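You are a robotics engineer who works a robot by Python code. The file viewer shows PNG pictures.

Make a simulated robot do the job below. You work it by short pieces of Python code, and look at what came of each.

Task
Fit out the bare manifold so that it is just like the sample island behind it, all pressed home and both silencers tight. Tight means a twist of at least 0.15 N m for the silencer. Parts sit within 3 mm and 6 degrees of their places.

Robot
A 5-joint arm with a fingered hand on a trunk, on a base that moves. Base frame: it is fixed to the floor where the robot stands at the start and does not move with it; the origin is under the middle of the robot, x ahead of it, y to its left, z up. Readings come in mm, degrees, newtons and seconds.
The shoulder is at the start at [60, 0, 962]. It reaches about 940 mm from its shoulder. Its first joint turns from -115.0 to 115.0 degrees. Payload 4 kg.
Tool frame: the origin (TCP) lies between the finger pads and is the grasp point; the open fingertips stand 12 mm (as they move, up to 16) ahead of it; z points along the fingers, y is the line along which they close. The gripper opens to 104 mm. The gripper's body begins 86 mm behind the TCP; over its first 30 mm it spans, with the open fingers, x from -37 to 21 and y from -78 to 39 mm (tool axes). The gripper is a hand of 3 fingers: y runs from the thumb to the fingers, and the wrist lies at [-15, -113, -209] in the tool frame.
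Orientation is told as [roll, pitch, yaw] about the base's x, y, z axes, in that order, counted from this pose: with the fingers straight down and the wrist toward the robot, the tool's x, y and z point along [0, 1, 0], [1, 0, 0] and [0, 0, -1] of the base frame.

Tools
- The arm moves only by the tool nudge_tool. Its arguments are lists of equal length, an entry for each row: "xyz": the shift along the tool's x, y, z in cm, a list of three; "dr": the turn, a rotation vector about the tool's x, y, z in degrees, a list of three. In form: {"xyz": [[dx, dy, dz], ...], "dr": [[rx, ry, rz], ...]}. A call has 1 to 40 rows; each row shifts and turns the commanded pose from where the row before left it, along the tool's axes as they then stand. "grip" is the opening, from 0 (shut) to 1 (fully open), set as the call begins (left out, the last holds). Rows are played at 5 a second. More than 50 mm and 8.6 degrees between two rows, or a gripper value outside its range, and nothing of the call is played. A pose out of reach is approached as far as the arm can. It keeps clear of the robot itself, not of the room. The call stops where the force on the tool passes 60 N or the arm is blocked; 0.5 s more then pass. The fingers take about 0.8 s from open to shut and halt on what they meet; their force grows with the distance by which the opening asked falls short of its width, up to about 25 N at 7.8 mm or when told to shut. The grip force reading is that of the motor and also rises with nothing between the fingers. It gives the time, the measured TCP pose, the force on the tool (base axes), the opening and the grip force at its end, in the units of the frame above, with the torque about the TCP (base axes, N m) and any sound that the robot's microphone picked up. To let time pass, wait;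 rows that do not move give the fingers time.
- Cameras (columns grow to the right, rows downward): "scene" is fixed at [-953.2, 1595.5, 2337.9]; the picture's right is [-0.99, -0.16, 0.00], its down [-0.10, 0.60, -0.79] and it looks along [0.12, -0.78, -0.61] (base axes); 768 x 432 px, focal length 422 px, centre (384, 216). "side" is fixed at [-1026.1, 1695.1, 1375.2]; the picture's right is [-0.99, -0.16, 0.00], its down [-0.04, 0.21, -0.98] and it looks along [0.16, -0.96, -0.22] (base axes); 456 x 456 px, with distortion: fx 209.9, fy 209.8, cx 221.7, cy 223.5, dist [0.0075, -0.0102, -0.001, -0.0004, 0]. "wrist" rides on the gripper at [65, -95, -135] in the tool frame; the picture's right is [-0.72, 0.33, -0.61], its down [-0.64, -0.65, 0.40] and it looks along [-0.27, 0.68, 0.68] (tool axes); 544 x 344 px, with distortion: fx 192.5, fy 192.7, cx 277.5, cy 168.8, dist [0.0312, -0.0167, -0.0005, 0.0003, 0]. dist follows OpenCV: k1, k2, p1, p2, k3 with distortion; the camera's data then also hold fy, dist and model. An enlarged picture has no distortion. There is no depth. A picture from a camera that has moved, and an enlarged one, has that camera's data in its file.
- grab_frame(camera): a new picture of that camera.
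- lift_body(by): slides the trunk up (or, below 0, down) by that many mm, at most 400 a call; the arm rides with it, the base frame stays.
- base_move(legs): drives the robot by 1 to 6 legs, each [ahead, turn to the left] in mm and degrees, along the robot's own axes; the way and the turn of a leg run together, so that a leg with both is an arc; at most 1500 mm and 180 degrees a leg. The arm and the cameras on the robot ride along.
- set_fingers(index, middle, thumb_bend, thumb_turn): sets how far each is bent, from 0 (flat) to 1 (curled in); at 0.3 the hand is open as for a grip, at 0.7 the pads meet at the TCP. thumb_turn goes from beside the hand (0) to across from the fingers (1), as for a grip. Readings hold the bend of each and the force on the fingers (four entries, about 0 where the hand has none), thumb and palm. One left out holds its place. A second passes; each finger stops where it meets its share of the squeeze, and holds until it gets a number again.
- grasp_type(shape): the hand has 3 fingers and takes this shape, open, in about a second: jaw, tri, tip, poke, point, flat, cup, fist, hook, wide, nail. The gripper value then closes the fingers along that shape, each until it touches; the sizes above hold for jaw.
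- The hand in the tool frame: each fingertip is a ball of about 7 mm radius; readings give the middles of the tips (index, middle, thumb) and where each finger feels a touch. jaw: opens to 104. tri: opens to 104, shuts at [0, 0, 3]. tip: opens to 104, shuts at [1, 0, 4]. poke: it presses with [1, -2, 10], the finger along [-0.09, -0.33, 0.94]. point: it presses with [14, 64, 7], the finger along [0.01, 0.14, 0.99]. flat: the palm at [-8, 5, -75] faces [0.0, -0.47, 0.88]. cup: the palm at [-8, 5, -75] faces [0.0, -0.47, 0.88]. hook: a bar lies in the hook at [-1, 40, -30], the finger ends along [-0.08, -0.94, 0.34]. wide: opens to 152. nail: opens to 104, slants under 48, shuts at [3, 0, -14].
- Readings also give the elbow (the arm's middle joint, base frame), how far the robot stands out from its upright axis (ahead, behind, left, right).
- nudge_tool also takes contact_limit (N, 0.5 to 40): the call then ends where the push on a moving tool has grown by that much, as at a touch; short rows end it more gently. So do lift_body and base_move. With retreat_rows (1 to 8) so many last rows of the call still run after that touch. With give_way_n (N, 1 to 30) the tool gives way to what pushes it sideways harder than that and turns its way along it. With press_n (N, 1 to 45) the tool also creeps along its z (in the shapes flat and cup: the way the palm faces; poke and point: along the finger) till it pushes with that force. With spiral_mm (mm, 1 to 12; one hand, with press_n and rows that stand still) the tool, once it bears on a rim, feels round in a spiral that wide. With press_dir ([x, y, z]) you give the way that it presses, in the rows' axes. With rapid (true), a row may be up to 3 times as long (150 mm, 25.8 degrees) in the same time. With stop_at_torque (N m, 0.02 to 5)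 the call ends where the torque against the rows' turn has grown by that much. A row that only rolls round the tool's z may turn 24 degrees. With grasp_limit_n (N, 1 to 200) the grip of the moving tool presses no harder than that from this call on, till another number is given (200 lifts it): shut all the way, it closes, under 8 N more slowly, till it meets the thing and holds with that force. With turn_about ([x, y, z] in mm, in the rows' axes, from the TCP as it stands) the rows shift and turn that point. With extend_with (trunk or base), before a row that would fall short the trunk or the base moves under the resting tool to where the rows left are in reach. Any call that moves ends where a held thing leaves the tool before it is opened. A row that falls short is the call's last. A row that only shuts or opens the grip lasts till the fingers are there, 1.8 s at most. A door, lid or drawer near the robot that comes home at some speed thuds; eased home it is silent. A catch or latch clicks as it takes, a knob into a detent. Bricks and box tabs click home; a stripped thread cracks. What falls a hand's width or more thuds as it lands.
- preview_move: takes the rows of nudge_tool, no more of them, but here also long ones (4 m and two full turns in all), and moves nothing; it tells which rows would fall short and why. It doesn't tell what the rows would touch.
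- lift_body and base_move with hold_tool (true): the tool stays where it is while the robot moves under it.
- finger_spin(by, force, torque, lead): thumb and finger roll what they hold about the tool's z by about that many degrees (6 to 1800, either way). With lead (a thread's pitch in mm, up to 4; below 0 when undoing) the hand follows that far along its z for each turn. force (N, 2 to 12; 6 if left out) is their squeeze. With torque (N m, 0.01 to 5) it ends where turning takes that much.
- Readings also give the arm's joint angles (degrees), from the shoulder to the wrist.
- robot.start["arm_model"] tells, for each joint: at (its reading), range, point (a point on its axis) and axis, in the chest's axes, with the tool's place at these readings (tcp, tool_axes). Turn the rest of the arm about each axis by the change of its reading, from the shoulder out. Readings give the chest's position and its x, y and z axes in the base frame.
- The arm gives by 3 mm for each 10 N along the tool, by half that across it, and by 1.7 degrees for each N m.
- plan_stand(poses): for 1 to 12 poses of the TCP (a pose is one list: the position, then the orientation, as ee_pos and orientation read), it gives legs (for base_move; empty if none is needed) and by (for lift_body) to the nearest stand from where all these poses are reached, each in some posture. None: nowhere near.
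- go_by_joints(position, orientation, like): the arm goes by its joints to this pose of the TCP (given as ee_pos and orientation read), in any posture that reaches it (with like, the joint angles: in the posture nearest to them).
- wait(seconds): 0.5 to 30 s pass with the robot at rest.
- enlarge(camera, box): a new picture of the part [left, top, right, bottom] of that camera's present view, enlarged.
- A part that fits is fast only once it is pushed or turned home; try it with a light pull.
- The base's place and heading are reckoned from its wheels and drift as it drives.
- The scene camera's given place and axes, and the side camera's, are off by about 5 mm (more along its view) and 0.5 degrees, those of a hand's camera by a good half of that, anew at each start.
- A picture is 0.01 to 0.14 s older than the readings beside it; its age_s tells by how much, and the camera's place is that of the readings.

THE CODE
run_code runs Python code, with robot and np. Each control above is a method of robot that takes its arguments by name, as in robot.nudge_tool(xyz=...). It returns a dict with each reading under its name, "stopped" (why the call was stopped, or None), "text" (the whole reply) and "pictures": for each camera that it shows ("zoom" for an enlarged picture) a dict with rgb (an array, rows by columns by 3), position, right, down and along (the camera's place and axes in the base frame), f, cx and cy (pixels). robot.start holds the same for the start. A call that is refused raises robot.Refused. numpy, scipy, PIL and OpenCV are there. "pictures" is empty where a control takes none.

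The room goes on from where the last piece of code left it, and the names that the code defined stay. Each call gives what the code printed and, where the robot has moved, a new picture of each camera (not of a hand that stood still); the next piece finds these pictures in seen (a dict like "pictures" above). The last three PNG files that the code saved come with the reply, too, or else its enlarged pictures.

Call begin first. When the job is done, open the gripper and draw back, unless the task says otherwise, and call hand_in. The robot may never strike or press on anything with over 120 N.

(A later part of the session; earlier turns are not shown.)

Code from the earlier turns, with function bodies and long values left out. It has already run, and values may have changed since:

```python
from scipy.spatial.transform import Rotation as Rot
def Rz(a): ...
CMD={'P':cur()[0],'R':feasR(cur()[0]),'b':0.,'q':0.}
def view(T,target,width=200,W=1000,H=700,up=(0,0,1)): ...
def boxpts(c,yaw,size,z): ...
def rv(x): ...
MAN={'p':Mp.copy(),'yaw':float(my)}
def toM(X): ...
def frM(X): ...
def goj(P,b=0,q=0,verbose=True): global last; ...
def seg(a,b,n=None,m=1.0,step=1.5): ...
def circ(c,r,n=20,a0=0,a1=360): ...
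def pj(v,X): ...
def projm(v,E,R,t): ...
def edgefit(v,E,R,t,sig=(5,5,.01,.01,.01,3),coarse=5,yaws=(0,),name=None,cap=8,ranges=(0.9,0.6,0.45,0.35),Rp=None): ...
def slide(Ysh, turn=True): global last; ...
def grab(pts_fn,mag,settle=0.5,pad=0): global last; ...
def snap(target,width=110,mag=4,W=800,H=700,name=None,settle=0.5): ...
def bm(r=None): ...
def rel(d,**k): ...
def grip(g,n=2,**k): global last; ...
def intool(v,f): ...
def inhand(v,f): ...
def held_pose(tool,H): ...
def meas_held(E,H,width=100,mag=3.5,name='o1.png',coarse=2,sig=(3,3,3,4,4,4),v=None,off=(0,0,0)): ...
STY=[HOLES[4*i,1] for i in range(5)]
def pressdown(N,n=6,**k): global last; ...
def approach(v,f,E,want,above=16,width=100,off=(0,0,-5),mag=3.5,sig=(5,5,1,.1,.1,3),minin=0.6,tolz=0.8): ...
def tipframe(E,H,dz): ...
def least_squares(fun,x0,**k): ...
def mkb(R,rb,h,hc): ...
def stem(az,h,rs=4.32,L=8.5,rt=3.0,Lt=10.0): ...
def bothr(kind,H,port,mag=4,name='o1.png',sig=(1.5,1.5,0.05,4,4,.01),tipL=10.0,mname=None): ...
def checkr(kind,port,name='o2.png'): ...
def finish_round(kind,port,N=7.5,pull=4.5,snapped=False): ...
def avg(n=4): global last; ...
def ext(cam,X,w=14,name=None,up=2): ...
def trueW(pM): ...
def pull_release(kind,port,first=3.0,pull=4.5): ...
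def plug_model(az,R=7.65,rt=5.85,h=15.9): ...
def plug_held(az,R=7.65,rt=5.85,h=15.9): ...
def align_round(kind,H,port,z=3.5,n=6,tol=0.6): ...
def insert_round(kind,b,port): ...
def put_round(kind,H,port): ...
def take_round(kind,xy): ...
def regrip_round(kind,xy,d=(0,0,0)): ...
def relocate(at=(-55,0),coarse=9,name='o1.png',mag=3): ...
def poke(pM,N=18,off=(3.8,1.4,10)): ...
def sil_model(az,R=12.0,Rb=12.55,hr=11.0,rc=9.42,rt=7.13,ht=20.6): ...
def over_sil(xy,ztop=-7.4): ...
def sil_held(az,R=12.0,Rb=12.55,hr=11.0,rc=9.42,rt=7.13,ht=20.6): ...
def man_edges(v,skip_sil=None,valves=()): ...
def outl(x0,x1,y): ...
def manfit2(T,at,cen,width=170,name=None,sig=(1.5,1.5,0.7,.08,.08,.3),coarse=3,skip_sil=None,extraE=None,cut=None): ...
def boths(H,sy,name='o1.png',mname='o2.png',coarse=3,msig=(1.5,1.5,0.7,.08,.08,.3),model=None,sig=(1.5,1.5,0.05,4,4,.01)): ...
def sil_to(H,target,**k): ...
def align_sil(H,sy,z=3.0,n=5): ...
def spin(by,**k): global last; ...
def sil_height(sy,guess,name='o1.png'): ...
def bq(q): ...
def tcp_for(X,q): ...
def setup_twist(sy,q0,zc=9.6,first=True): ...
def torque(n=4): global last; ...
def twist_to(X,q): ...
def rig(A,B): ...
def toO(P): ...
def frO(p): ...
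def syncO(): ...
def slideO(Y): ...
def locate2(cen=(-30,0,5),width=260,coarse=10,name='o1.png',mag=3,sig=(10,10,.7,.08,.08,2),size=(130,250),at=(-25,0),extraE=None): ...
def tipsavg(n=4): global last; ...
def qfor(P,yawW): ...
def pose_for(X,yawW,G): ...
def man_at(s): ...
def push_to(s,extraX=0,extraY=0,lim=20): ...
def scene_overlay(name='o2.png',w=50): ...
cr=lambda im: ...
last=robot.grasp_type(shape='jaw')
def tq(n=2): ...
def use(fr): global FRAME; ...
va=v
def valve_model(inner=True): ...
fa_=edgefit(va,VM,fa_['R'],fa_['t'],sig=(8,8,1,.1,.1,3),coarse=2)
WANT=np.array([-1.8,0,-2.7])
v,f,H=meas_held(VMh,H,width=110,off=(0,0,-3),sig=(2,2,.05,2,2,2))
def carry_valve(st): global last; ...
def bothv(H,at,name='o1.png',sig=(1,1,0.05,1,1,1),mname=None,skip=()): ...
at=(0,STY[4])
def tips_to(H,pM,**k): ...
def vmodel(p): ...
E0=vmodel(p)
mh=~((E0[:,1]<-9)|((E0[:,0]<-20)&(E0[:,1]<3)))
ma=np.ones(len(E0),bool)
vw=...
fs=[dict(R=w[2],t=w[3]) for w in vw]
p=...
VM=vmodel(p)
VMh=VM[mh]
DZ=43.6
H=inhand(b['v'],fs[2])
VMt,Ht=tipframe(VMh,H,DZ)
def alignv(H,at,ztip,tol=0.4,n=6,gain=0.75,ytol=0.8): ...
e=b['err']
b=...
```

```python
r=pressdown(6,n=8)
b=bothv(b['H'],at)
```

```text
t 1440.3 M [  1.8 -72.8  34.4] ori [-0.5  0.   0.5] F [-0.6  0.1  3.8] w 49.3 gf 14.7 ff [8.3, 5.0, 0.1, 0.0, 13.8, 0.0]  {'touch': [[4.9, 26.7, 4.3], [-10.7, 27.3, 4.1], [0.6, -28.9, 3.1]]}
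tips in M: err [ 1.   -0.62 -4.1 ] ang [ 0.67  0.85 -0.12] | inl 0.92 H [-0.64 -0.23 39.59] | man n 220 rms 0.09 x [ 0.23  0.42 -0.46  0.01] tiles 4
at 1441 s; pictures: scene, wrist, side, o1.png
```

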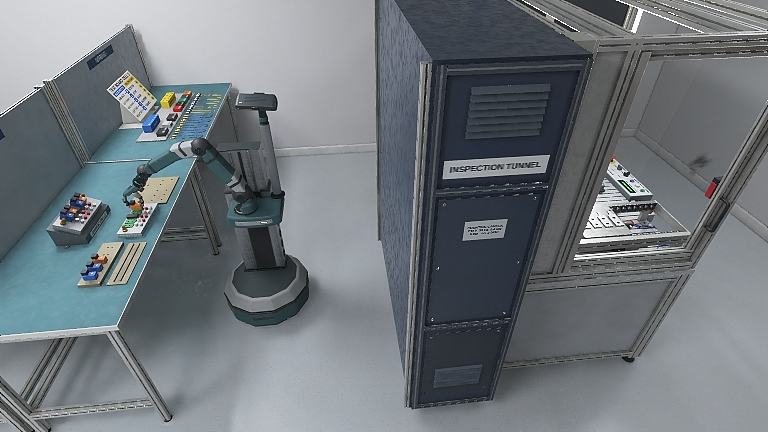

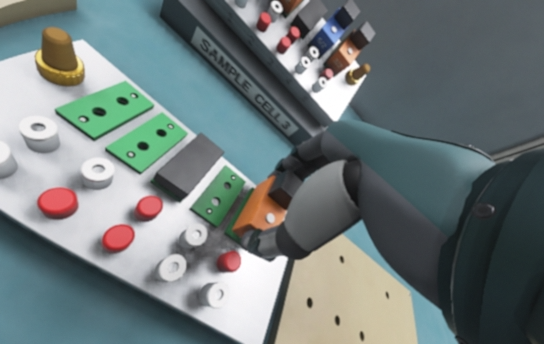

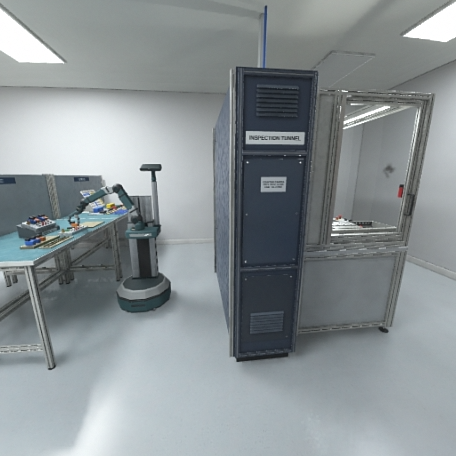

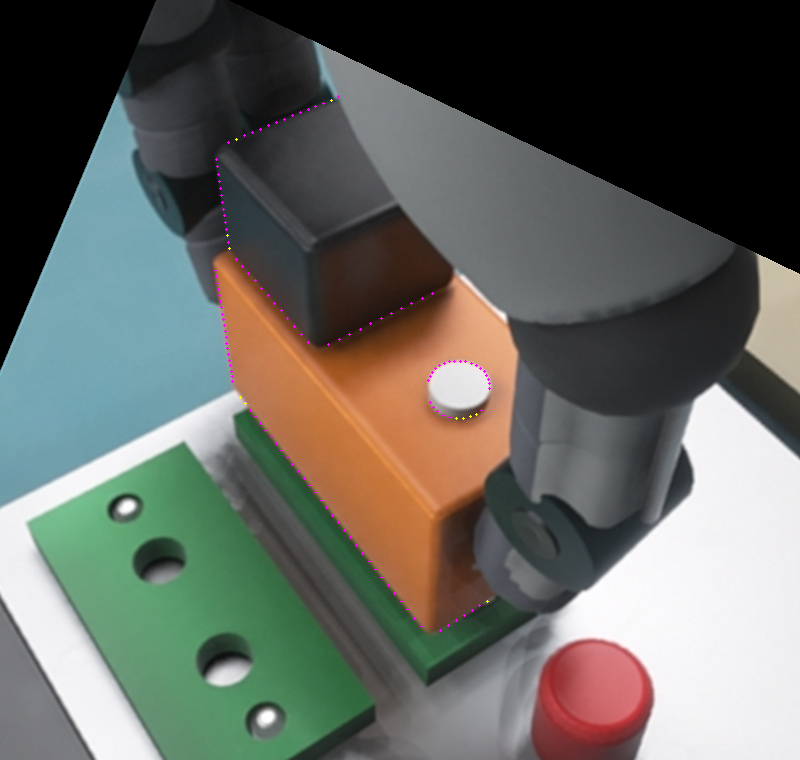

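```python
avg(3)
r=pressdown(10,n=8)
avg(2)
b=bothv(b['H'],at,sig=(1,1,1,1,1,1))
z=ext('side',trueW([-5,-90,20]),w=14,name='o2.png',up=2)
```

```text
F [-0.42  0.71  4.76] M [0.034, 0.017, -0.003] ff [ 8.27  5.07  0.07  0.07 13.9   0.  ] touch [[5.3, 27.0, 3.9], [-10.6, 27.2, 3.9], [-0.1, -29.0, 3.1]] pos [  1.83 -72.92  34.44]
t 1444.1 M [  1.6 -72.7  33.9] ori [-0.5 -0.1  0.5] F [-0.   0.8  7.6] w 49.0 gf 13.7 ff [8.5, 5.0, 0.0, 0.0, 14.1, 0.0]  {'touch': [[4.8, 26.2, 4.0], [-11.3, 26.8, 4.2], [0.2, -29.6, 3.5]]}
F [-0.78  0.73  8.51] M [0.024, 0.039, -0.02] ff [ 8.4   5.    0.    0.05 14.15  0.  ] touch [[4.9, 26.8, 3.4], [-11.0, 27.0, 4.2], [-0.4, -28.6, 3.2]] pos [  1.58 -72.73  33.94]
tips in M: err [ 0.73 -0.49 -4.93] ang [ 0.43  0.82 -0.1 ] | inl 0.94 H [-0.73 -0.53 38.93] | man n 216 rms 0.10 x [-0.12  0.59 -0.05 -0.04] tiles 4
at 1446 s; pictures: scene, wrist, side, o1.png, o2.png
```

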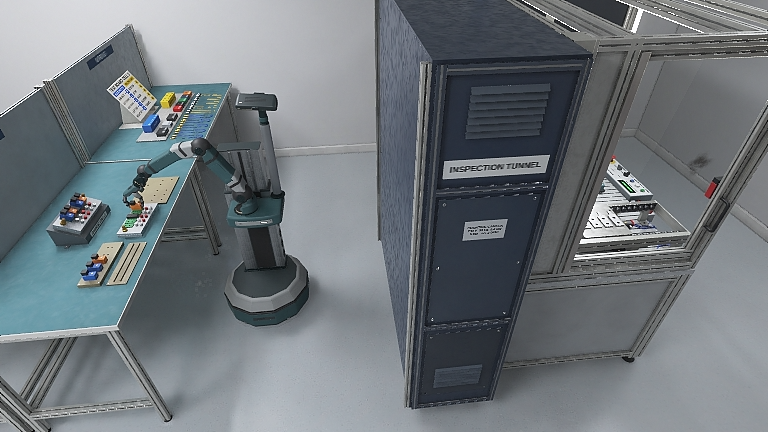

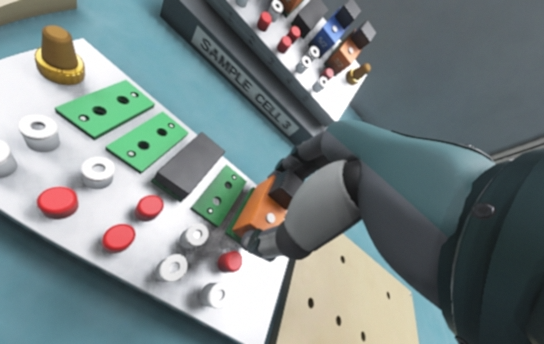

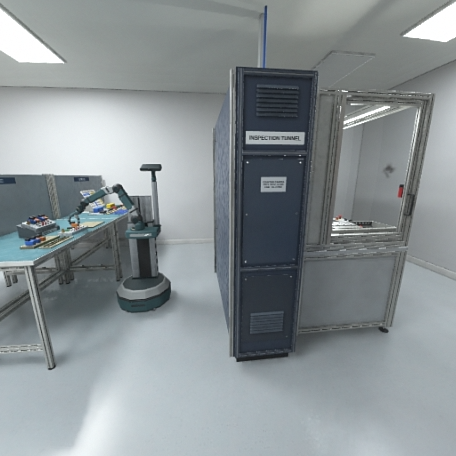

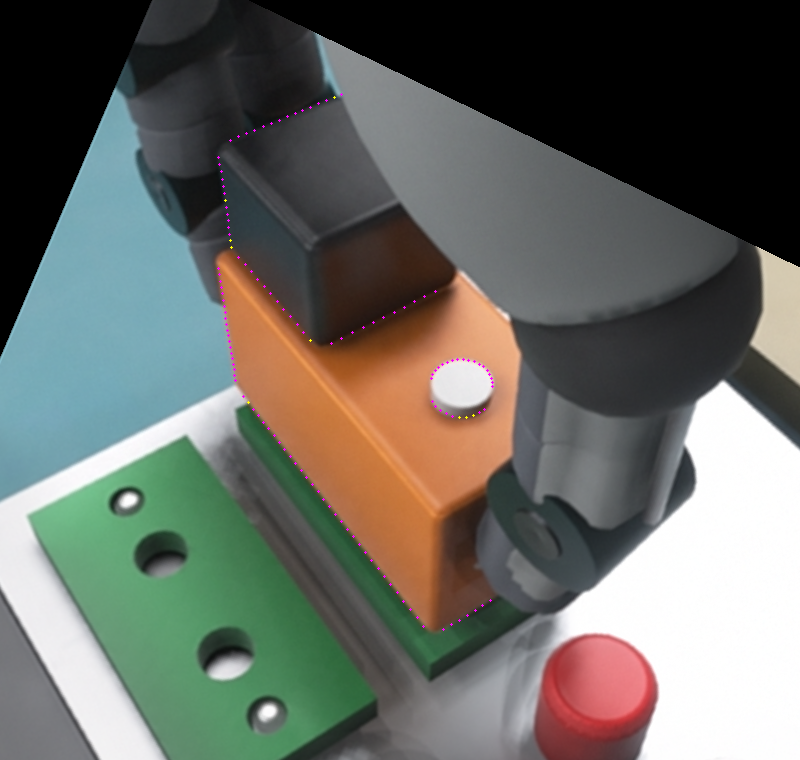

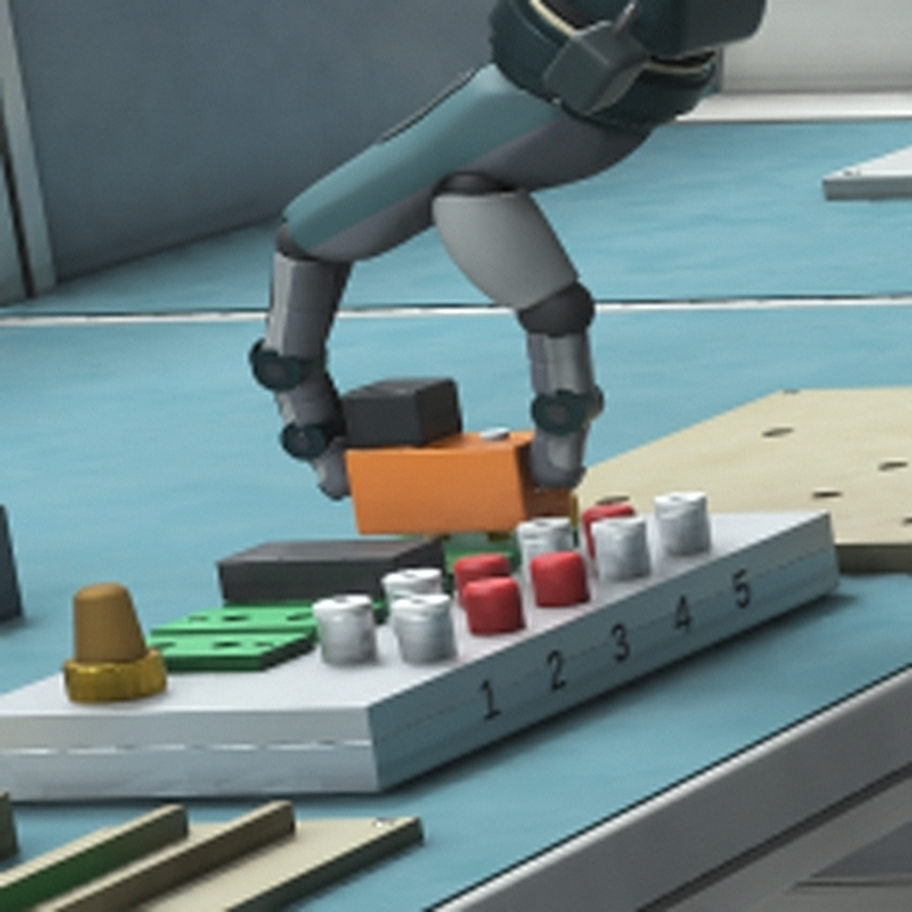

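```python
grip(0.0,n=3,grasp_limit_n=22)
r=pressdown(16,n=10)
avg(2)
b=bothv(b['H'],at,sig=(1,1,1,1,1,1))
```

```text
t 1446.3 M [  1.6 -73.   33.6] ori [-0.5 -0.1  0.5] F [-0.5  0.7  7.9] w 47.8 gf 21.8 ff [14.2, 8.3, 0.1, 0.0, 22.8, 0.0]  {'touch': [[5.9, 27.1, 3.7], [-9.7, 27.0, 3.5], [0.4, -29.3, 3.1]]}
t 1448.5 M [  1.1 -74.2  28.1] ori [-0.5 -0.4  0.3] F [-0.3  1.4 11.8] w 47.3 gf 22.6 ff [14.2, 8.2, 0.0, 0.1, 23.3, 0.0]  {'touch': [[6.6, 27.0, 4.1], [-10.4, 26.9, 3.6], [0.0, -29.7, 3.4]], 'heard': 'snap'}
F [-1.18  1.14 14.14] M [0.01, 0.044, -0.02] ff [14.05  8.25  0.    0.05 23.4   0.05] touch [[5.8, 27.0, 4.2], [-10.4, 26.8, 4.1], [0.0, -29.2, 2.8]] pos [  1.1  -74.15  28.04]
tips in M: err [ 0.77 -0.51 -9.91] ang [ 0.2   0.41 -0.08] | inl 0.93 H [-0.29 -0.68 37.89] | man n 208 rms 0.09 x [-0.01  0.13 -0.07  0.01] tiles 4
at 1450 s; pictures: scene, wrist, side, o1.png
```

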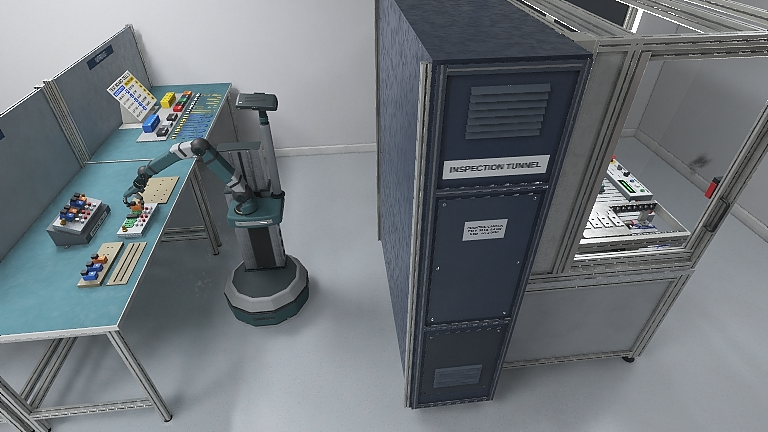

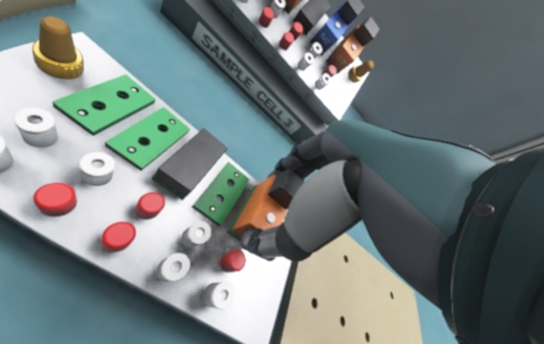

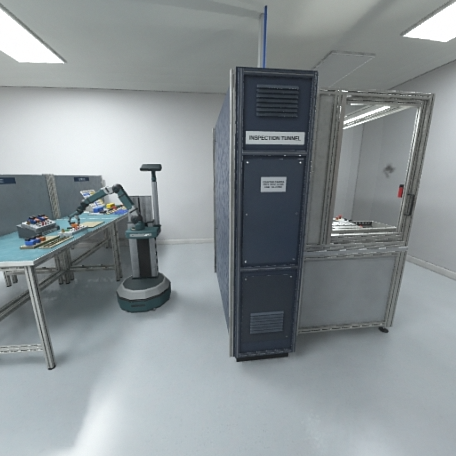

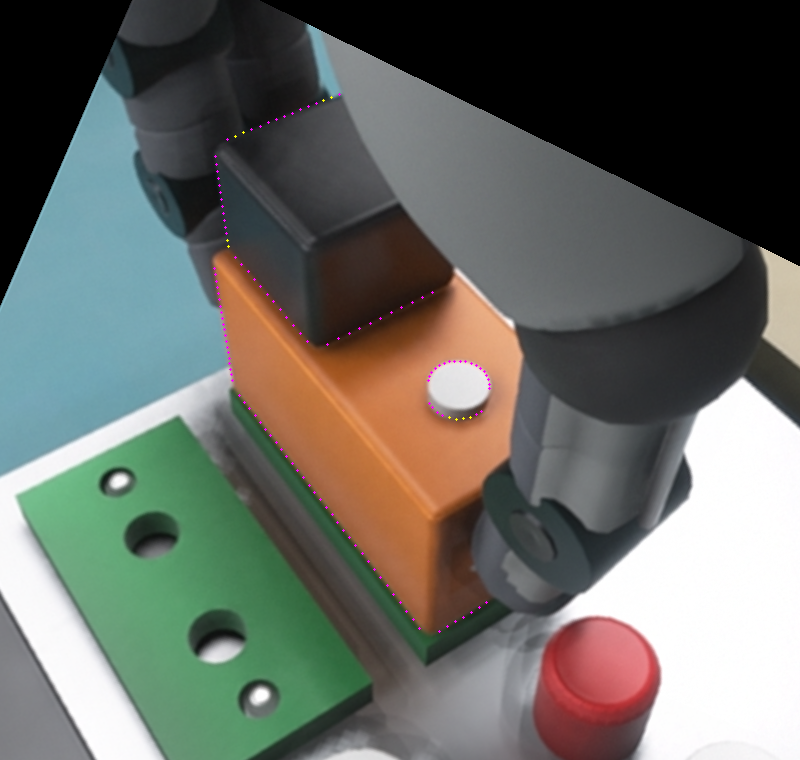

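```python
def Fz(n=2):
    global last
    a=[]
    for i in range(n):
        last=robot.wait(seconds=0.5);a.append(last['mean force'][2])
        if last.get('heard'): print('HEARD',last['heard'])
    return float(np.mean(a))
def pull_test(target=-5):
    fz=Fz(1)
    for i in range(7):
        if fz<target+0.7: break
        d=float(np.clip((fz-target)*0.27,0.7,3.5));r=rel([0,0,d],hold=1,verbose=False);fz=Fz(1);print('  up %.1f Fz %.1f z %.1f'%(d,fz,toM(last['ee_pos'])[2]),r.get('heard') or '')
        if toM(last['ee_pos'])[2]>34.5: break
    return fz
def release_valve():
    r=rel([0,0,-1.6],hold=1,verbose=False)
    grip(0.62,n=3,grasp_limit_n=200)
    r=rel([0,0,45],step=6,contact_limit=4)
fz=pull_test()
if fz<-4: release_valve()
```

```text
up 3.5 Fz 8.8 z 28.3 
  up 3.5 Fz 3.1 z 28.6 
  up 2.2 Fz 0.8 z 28.4 
  up 1.6 Fz -2.0 z 28.7 
  up 0.8 Fz -4.4 z 28.8 
t 1457.6 M [  0.8 -72.5  28.6] ori [-0.6  0.   0.6] F [ 0.7 -0.6 -0.2] w 65.4 gf 0.0 ff [0.0, 0.0, 0.0, 0.1, 0.0, 0.0]  
t 1459.8 M [  0.4 -71.9  75.2] ori [-0.6  0.   0.6] F [-0.2  0.2 -0.5] w 65.4 gf 0.1 ff [0.0, 0.0, 0.0, 0.1, 0.1, 0.1]
at 1460 s; pictures: scene, wrist, side
```

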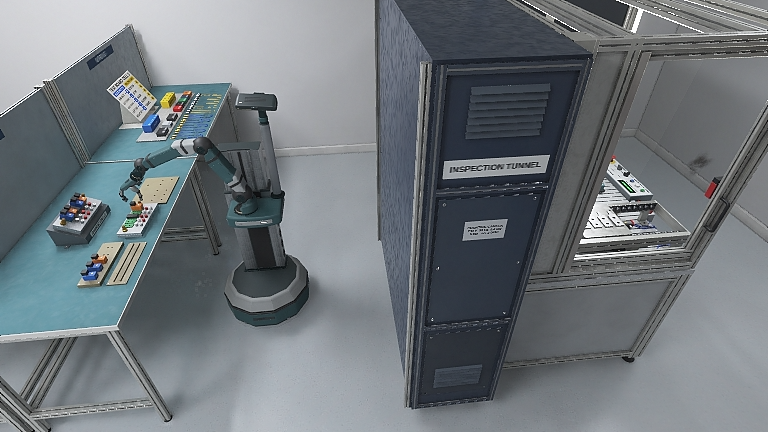

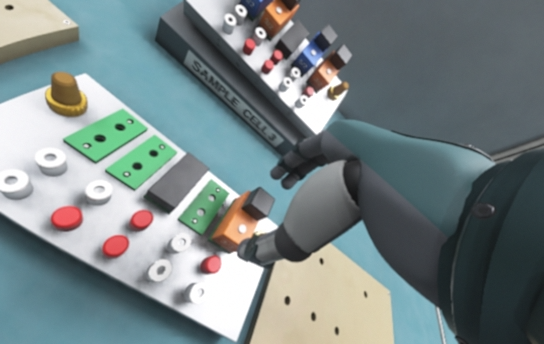

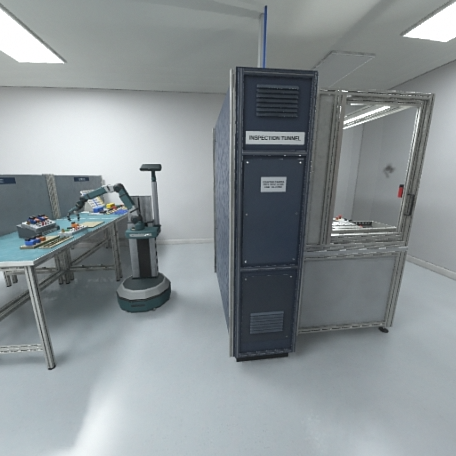

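```python
def checkv(st,name='o1.png'):
    at=(0,STY[st-1]);cen=(-45,at[1]+10,8)
    T,tool=grab(lambda cam:boxpts(frM(cen),MAN['yaw'],(105,150),MAN['p'][2]+8)+boxpts(frM([0,at[1],0]),MAN['yaw'],(62,36),MAN['p'][2])+boxpts(frM([0,at[1],0]),MAN['yaw'],(62,30),MAN['p'][2]+58),3.5)
    m=manfit2(T,at,cen,width=190)
    t=m['R']@np.array([0,at[1],34.6])+m['t'];v=view(T,t+[0,0,-6],115,800,760)
    f=edgefit(v,VM,m['R'],t,coarse=2,sig=(.3,.3,2,2,2,2),name=name)
    pm=m['R'].T@(f['t']-m['t']);ang=Rot.from_matrix(m['R'].T@f['R']).as_euler('xyz',degrees=True)
    print('valve',st,'err',pm-[0,at[1],34.6],'ang',ang,'inl %.2f'%f['inl'],'man n',m['n'])
goj(frM([0,-73,95]),0,0,verbose=False)
checkv(5)
vs=snap(frM([235,0,70]),330,4,1100,700,name='o2.png')
VPOS={'o1':269.5,'o2':325.0,'b1':380.3,'b2':435.7}
def pick_valve(key):
    global last,H,Ht,VMt
    P=toM(CMD['P']);goj(frM([0,P[1],120]),0,0,verbose=False)
    use('O');Y=VPOS[key]-1.5
    grip(0.75,n=1,grasp_limit_n=200)
    slide(Y+1.8-15+2,turn=False)
    goj(frM([36.3,Y+1.8,68]),0,0,verbose=False)
    t=frM([36.3,Y,16.3]);v=snap(t+[0,0,-3],115,3.5)
    f=edgefit(v,VM,Rz(MAN['yaw']),t,sig=(10,10,.7,.1,.1,3),coarse=10,name='o3.png');print(toM(f['t']),f['inl'],intool(v,f));assert f['inl']>0.6
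    v,f=approach(v,f,VM,WANT+[0.6,0,-0.5],above=16,width=110,off=(0,0,-3),minin=0.4)
    return v,f
v,f=pick_valve('b1')
```

```text
valve 5 err [ 1.02 -0.46 -2.08] ang [-0.24  0.18 -0.2 ] inl 0.89 man n 205
t 1463.0 M [ -8.5 -89.6 119. ] ori [ 0.  -0.2 -2.3] F [0.5 0.5 0.1] w 76.8 gf 0.1 ff [0.0, 0.1, 0.0, 0.0, 0.0, 0.0]  
slide -> (array([-607.7 ,  302.35]), array([-608.27,  362.35]), np.float64(90.5459182433761)) None
[ 35.14 378.1   16.24] 0.908256880733945 (array([-2.5 , -1.12, 51.83]), np.float64(-0.18021397685387086))
0.80 (array([-1.52,  0.39, 12.32]), np.float64(-0.14296740985426837))
t 1471.5 M [ 35.9 379.3  14.3] ori [ 0.   0.1 -0. ] F [-0.1  0.6 -0.1] w 77.0 gf 0.1 ff [0.0, 0.1, 0.0, 0.0, 0.0, 0.1]  
0.72 (array([-0.91, -0.35, -3.32]), np.float64(-0.1030540357633214))
at 1472 s; pictures: scene, wrist, side, o2.png, o3.png, o1.png
```

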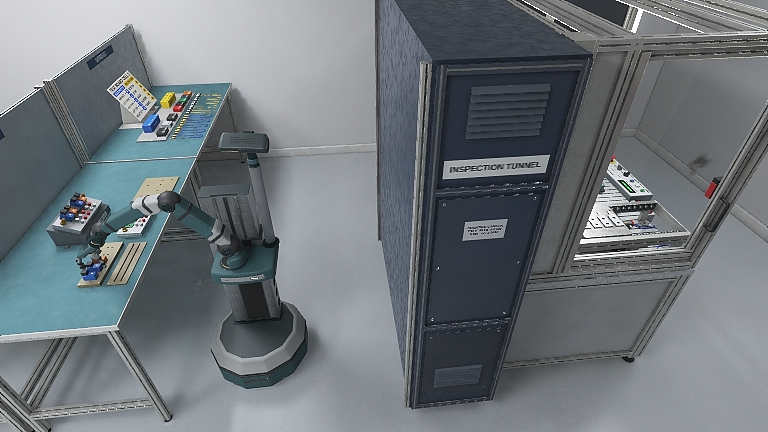

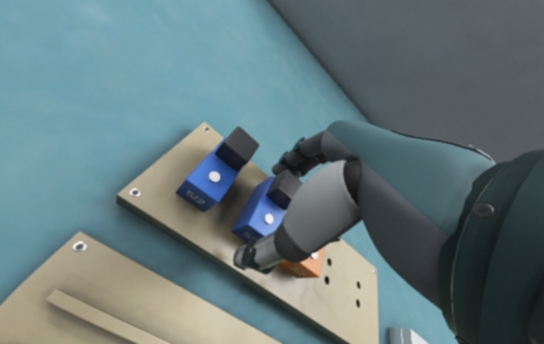

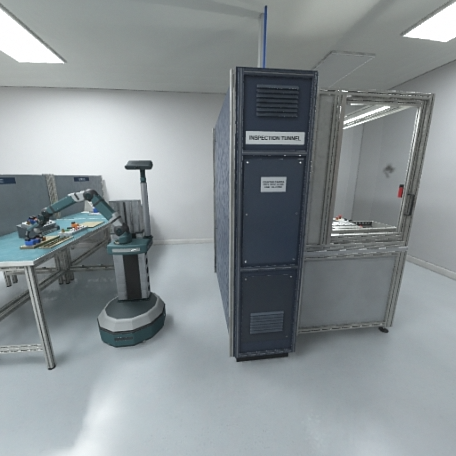

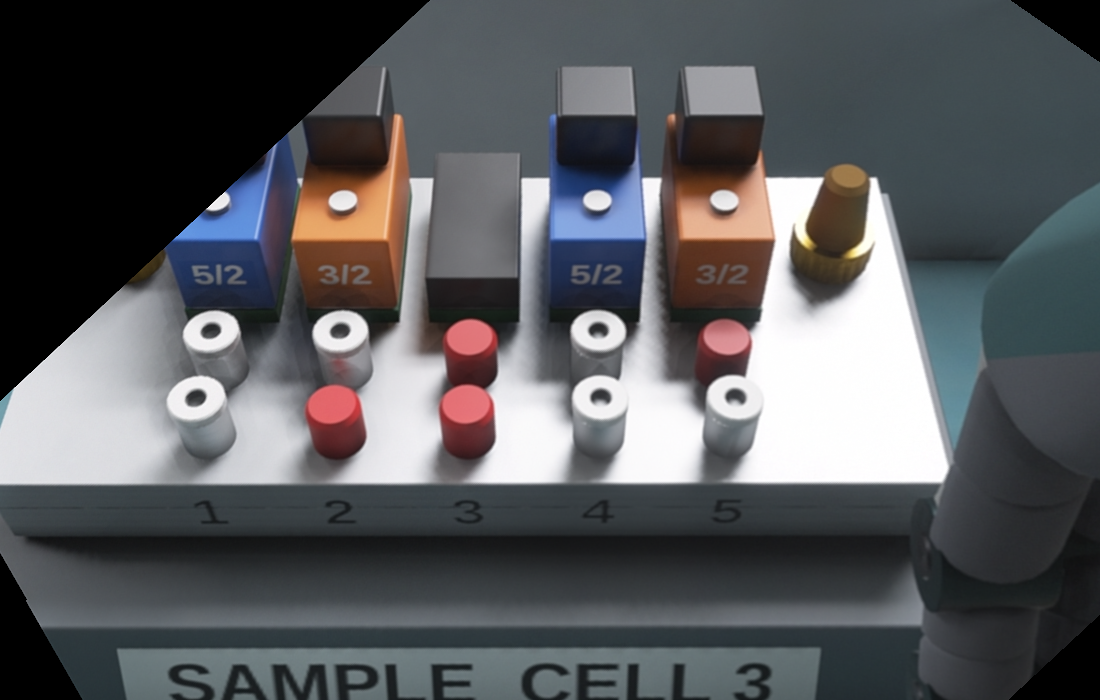

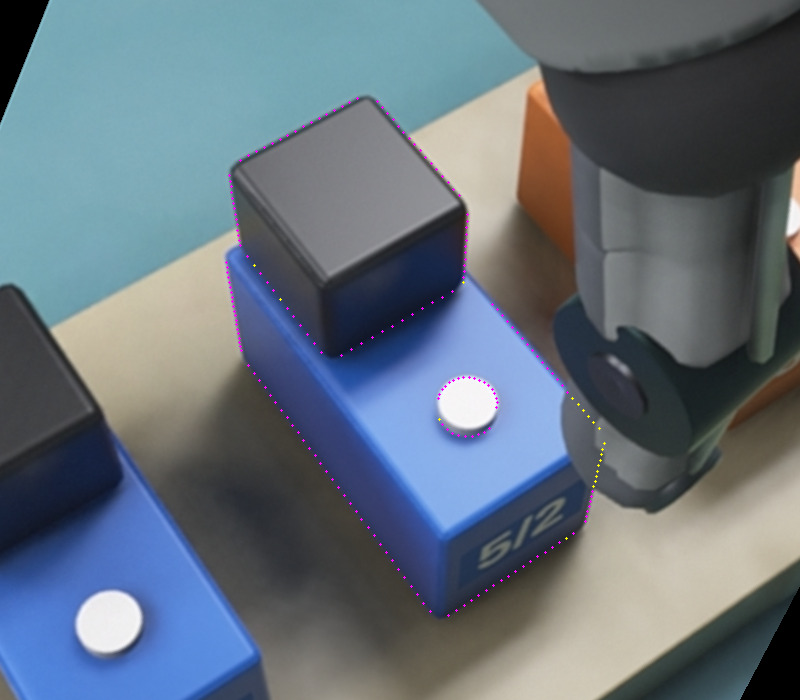

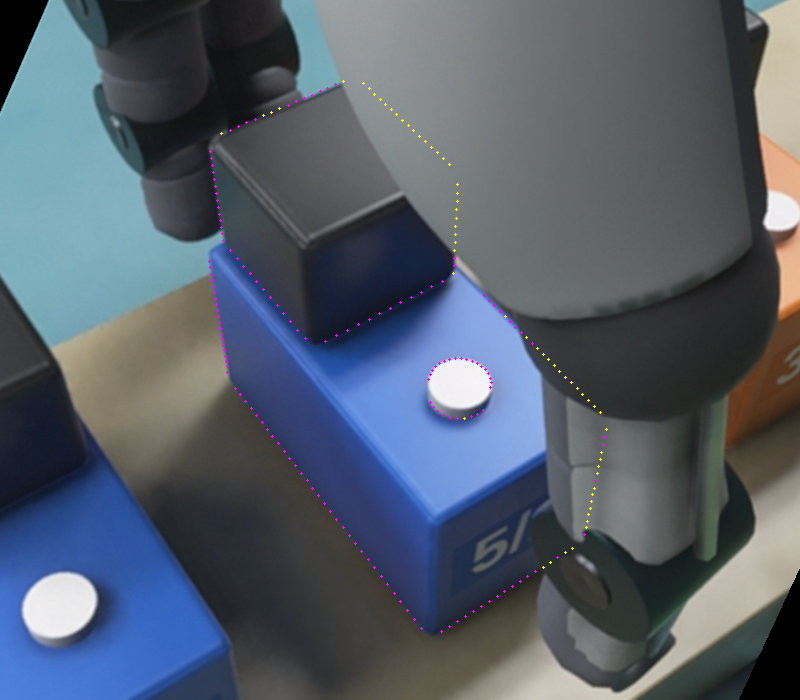

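```python
def lift_valve(v,f):
    global H,Ht,VMt
    grip(0.0,n=6,grasp_limit_n=14)
    H=inhand(v,f)
    v,f,H=meas_held(VMh,H,width=110,off=(0,0,-3),sig=(2,2,.05,.3,.3,2),name=None)
    r=rel([0,0,20],step=4,contact_limit=8);assert not r['stopped']
    r=rel([0,0,45],step=10)
    v,f,H=meas_held(VMh,H,width=110,off=(0,0,-3),sig=(2,2,.05,2,2,2),name='o3.png');assert f['inl']>0.6
    VMt,Ht=tipframe(VMh,H,DZ)
BIAS=np.array([0.5,-0.35])
def over_station(st):
    global at,b
    m=carry_valve(st);at=(BIAS[0],STY[st-1]+BIAS[1])
    tips_to(Ht,[at[0],at[1],66],step=10,verbose=False)
    b=bothv(Ht,at);e=b['err']
    rel([-e[0],-e[1],24-e[2]],step=6,verbose=False,contact_limit=4)
    b=alignv(b['H'],at,8.5,tol=0.45,n=6);bm()
lift_valve(v,f)
over_station(4)
```

```text
t 1474.5 M [ 36.  379.2  14.1] ori [ 0.   0.1 -0. ] F [-0.4  0.   0. ] w 50.7 gf 13.7 ff [8.1, 4.8, 0.0, 0.0, 13.7, 0.0]  {'touch': [[6.5, 27.5, 4.2], [-10.3, 27.1, 4.0], [0.1, -29.1, 3.3]]}
held t [-1.07  0.43 -3.33] ang [0.03 0.15 0.09] inl 0.94 rms 0.08 sd [0.07 0.05 0.05 0.13 0.2  0.13]
t 1476.5 M [ 35.  376.8  33.4] ori [ 0.   0.1 -0. ] F [ 0.5 -0.3 -0.7] w 50.7 gf 13.5 ff [8.5, 4.8, 0.0, 0.0, 13.2, 0.0]  {'touch': [[5.3, 27.2, 3.5], [-10.9, 26.7, 4.0], [-0.1, -28.9, 3.2]]}
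t 1477.8 M [ 35.2 378.4  76.5] ori [ 0.   0.1 -0. ] F [-1.2  0.2 -0.8] w 50.7 gf 13.7 ff [8.5, 4.7, 0.0, 0.0, 13.2, 0.1]  {'touch': [[6.3, 26.9, 4.7], [-10.8, 27.2, 4.1], [0.5, -28.5, 3.0]]}
held t [-1.18  0.45 -3.34] ang [ 0.6  -0.04  0.16] inl 0.94 rms 0.07 sd [0.06 0.06 0.05 0.15 0.23 0.13]
slide -> (array([-595.06, -101.13]), array([-597.9 ,  -41.19]), np.float64(92.70904900260345)) None
t 1483.3 M [ -0.3 -35.9 109.3] ori [-0.1  0.  -1. ] F [ 0.8  0.7 -0.3] w 49.4 gf 14.1 ff [8.2, 4.7, 0.0, 0.0, 12.9, 0.0]  {'touch': [[4.7, 27.7, 4.3], [-10.8, 27.1, 3.8], [1.6, -28.9, 3.9]]}
loc [-1.21 10.08 -0.22 -0.01 -0.    0.46] 154 0.12
tips in M: err [-0.41  0.68 65.91] ang [ 0.09  0.07 -0.66] | inl 0.94 H [-0.88  0.25 40.27] | man n 255 rms 0.09 x [-0.71 -0.92  0.2  -0.07] tiles 4
tips in M: err [-0.39  0.12 23.48] ang [ 0.08  0.1  -0.88] | inl 0.94 H [-0.79  0.24 40.28] | man n 247 rms 0.09 x [ 0.57 -1.22 -0.11 -0.01] tiles 4
tips in M: err [ 0.03 -0.36 10.01] ang [-0.35  0.24 -0.54] | inl 0.94 H [-0.71  0.05 40.27] | man n 250 rms 0.09 x [ 0.07 -0.73  0.51 -0.02] tiles 4
tips in M: err [ 0.07 -0.39  8.54] ang [-0.75  0.21 -1.18] | inl 0.96 H [-0.7  -0.03 40.27] | man n 260 rms 0.10 x [-0.   -0.77 -0.59  0.04] tiles 4
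tips in M: err [-0.37 -0.27  7.53] ang [-1.45  0.23  0.26] | inl 0.94 H [-1.06  0.11 40.28] | man n 269 rms 0.10 x [ 0.28 -1.67 -0.32  0.03] tiles 4
tips in M: err [-0.24 -0.18  8.06] ang [-1.42  0.27  0.26] | inl 0.94 H [-1.05  0.11 40.27] | man n 260 rms 0.10 x [-0.08 -1.47  0.31  0.03] tiles 4
t 1492.4 M [  0.1 -37.2  49.2] ori [-1.   0.2  0.9] F [ 0.1 -0.1 -1.1] w 49.4 gf 13.6 ff [8.2, 5.2, 0.0, 0.0, 13.4, 0.0]  {'touch': [[5.0, 26.6, 3.8], [-9.5, 27.3, 3.8], [-0.2, -28.7, 3.3]]}
at 1492 s; pictures: scene, wrist, side, o3.png, o2.png, o1.png
```

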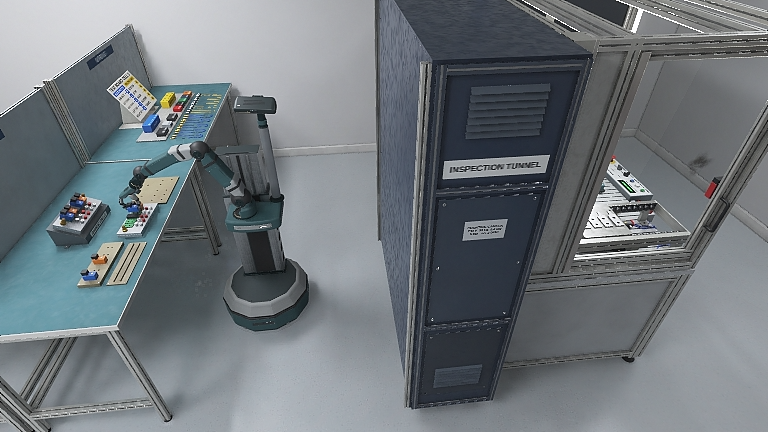

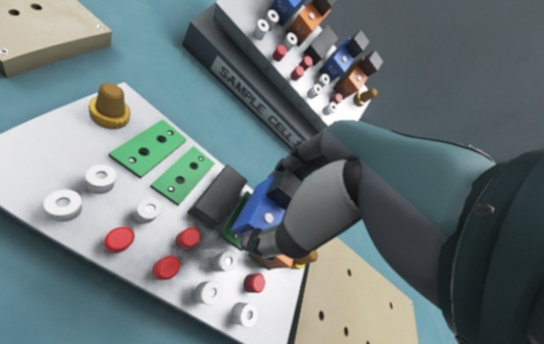

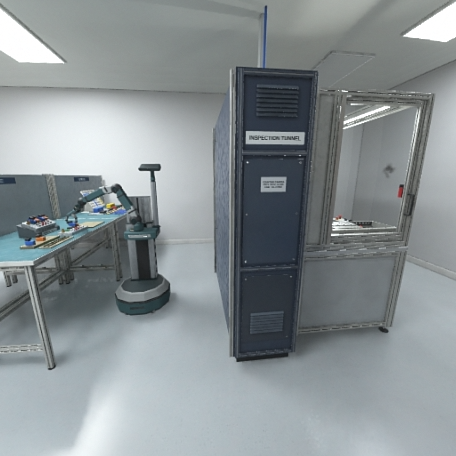

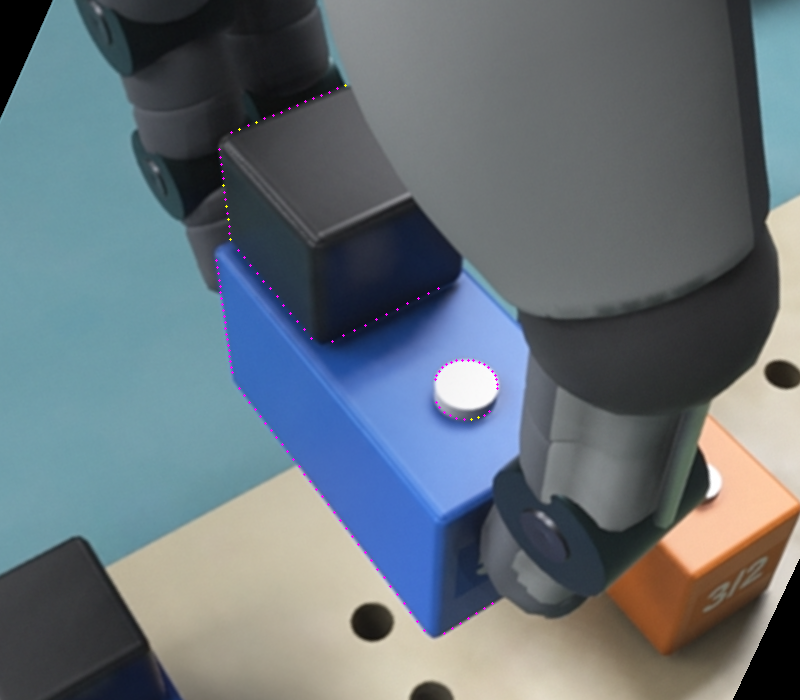

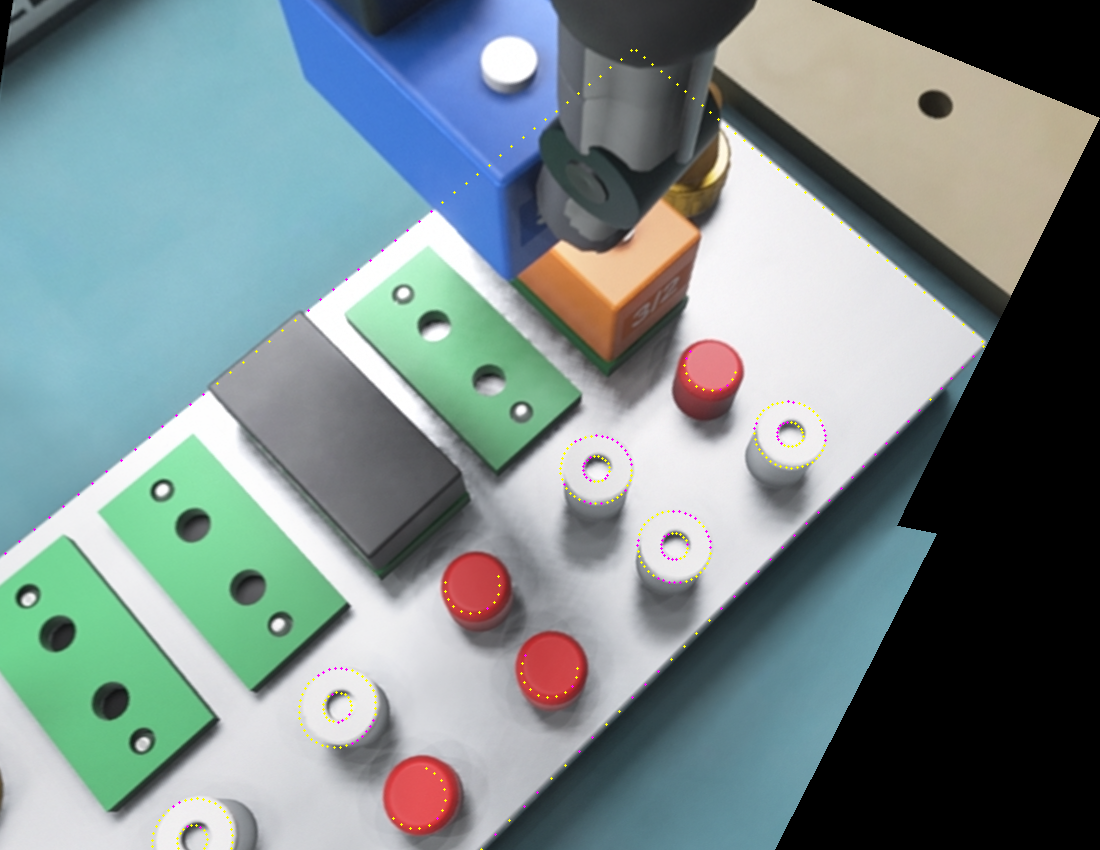

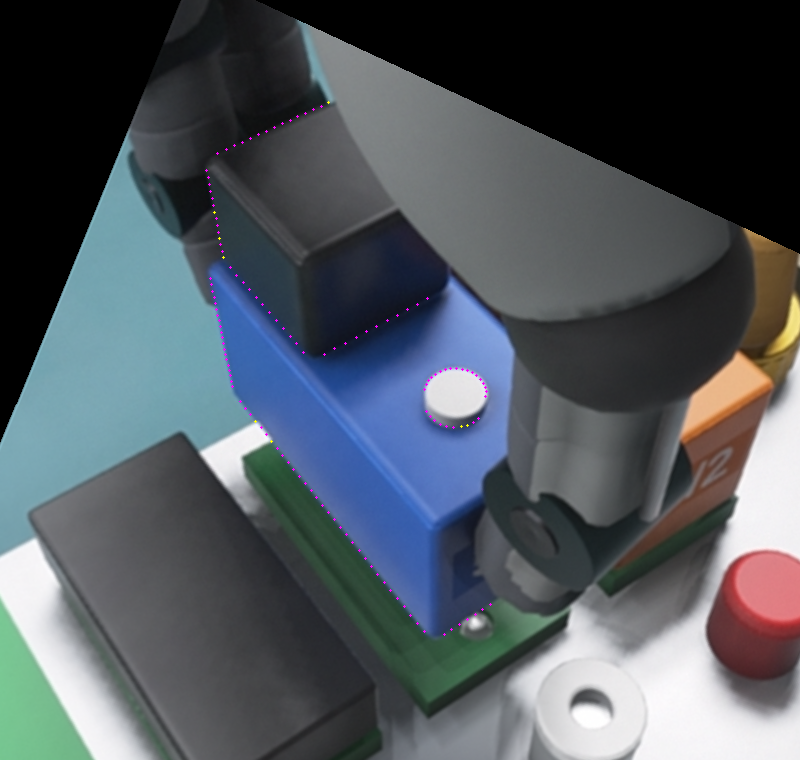

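```python
def lower_valve():
    global b
    e=b['err']
    r=rel([-e[0]*0.5,-e[1]*0.5,-(e[2]+7)],step=1.5,contact_limit=4,hold=1)
    b=bothv(b['H'],at,name='o2.png')
    if b['err'][2]>-1.0: print('NOT ENTERED');return False
    r=pressdown(6,n=5)
    b=bothv(b['H'],at,name='o2.png',sig=(1,1,1,1,1,1))
    if b['err'][2]>-2.8: print('NOT SINKING');return False
    grip(0.0,n=3,grasp_limit_n=22)
    r=pressdown(16,n=10);sn=r.get('heard')
    if not sn:
        r=pressdown(19,n=8);sn=r.get('heard')
    avg(2)
    b=bothv(b['H'],at,sig=(1,1,1,1,1,1))
    return sn=='snap'
ok=lower_valve();print(ok)
```

```text
t 1495.2 M [  1.6 -37.5  37.4] ori [-0.9  0.2  0.9] F [-0.1  0.6 -1.6] w 49.6 gf 14.0 ff [8.3, 5.1, 0.1, 0.1, 13.4, 0.1] STOP stopped in row 11: the force on the tool changed by as much as was asked; the commanded pose now lies on the row's line, as far al {'touch': [[4.9, 27.3, 3.6], [-10.6, 27.2, 3.2], [-0.2, -29.0, 2.5]], 'stopped in row 11': "the force on the tool changed by as much as was asked; the commanded pose now lies on the row's line, as far along as the tool got"}
tips in M: err [ 0.48 -0.22 -2.4 ] ang [-1.11  0.41  0.26] | inl 0.93 H [-0.79  0.   40.27] | man n 244 rms 0.10 x [ 0.3  -1.3  -0.7   0.06] tiles 4
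t 1496.8 M [  1.  -37.7  37.3] ori [-0.9  0.   0.6] F [-0.5  0.1  3.1] w 49.5 gf 14.0 ff [8.9, 4.8, 0.0, 0.0, 14.2, 0.0]  {'touch': [[6.3, 27.1, 4.2], [-9.4, 27.3, 4.5], [0.4, -29.4, 3.2]]}
tips in M: err [ 0.45 -0.29 -3.12] ang [0.29 0.3  0.27] | inl 0.96 H [ 0.2  -0.39 39.68] | man n 258 rms 0.10 x [ 0.03 -0.91  0.57 -0.02] tiles 4
t 1498.1 M [  0.9 -37.1  37. ] ori [-1.   0.1  0.8] F [-0.8 -0.   3.8] w 47.6 gf 21.9 ff [14.1, 7.0, 0.0, 0.1, 22.0, 0.0]  {'touch': [[5.8, 27.3, 4.0], [-11.0, 26.8, 4.7], [0.6, -29.0, 3.0]]}
t 1500.3 M [  1.8 -38.1  28.7] ori [-1.  -0.3  0.6] F [-1.7  0.8 10.6] w 47.4 gf 22.0 ff [13.5, 7.1, 0.0, 0.0, 23.0, 0.0]  {'touch': [[5.2, 27.0, 3.8], [-10.8, 27.0, 3.5], [0.3, -29.4, 3.0]], 'heard': 'snap'}
F [-2.13  1.67 14.34] M [-0.02, 0.049, -0.04] ff [13.7   7.2   0.05  0.05 22.95  0.  ] touch [[5.0, 27.3, 4.2], [-10.6, 26.6, 3.0], [0.1, -29.0, 2.8]] pos [  1.88 -38.18  28.74]
tips in M: err [  0.68  -0.56 -10.11] ang [-0.14  0.13  0.14] | inl 0.94 H [-0.33 -0.59 38.62] | man n 247 rms 0.10 x [ 0.28 -1.37  0.32 -0.04] tiles 4
True
at 1502 s; pictures: scene, wrist, side, o2.png, o1.png
```

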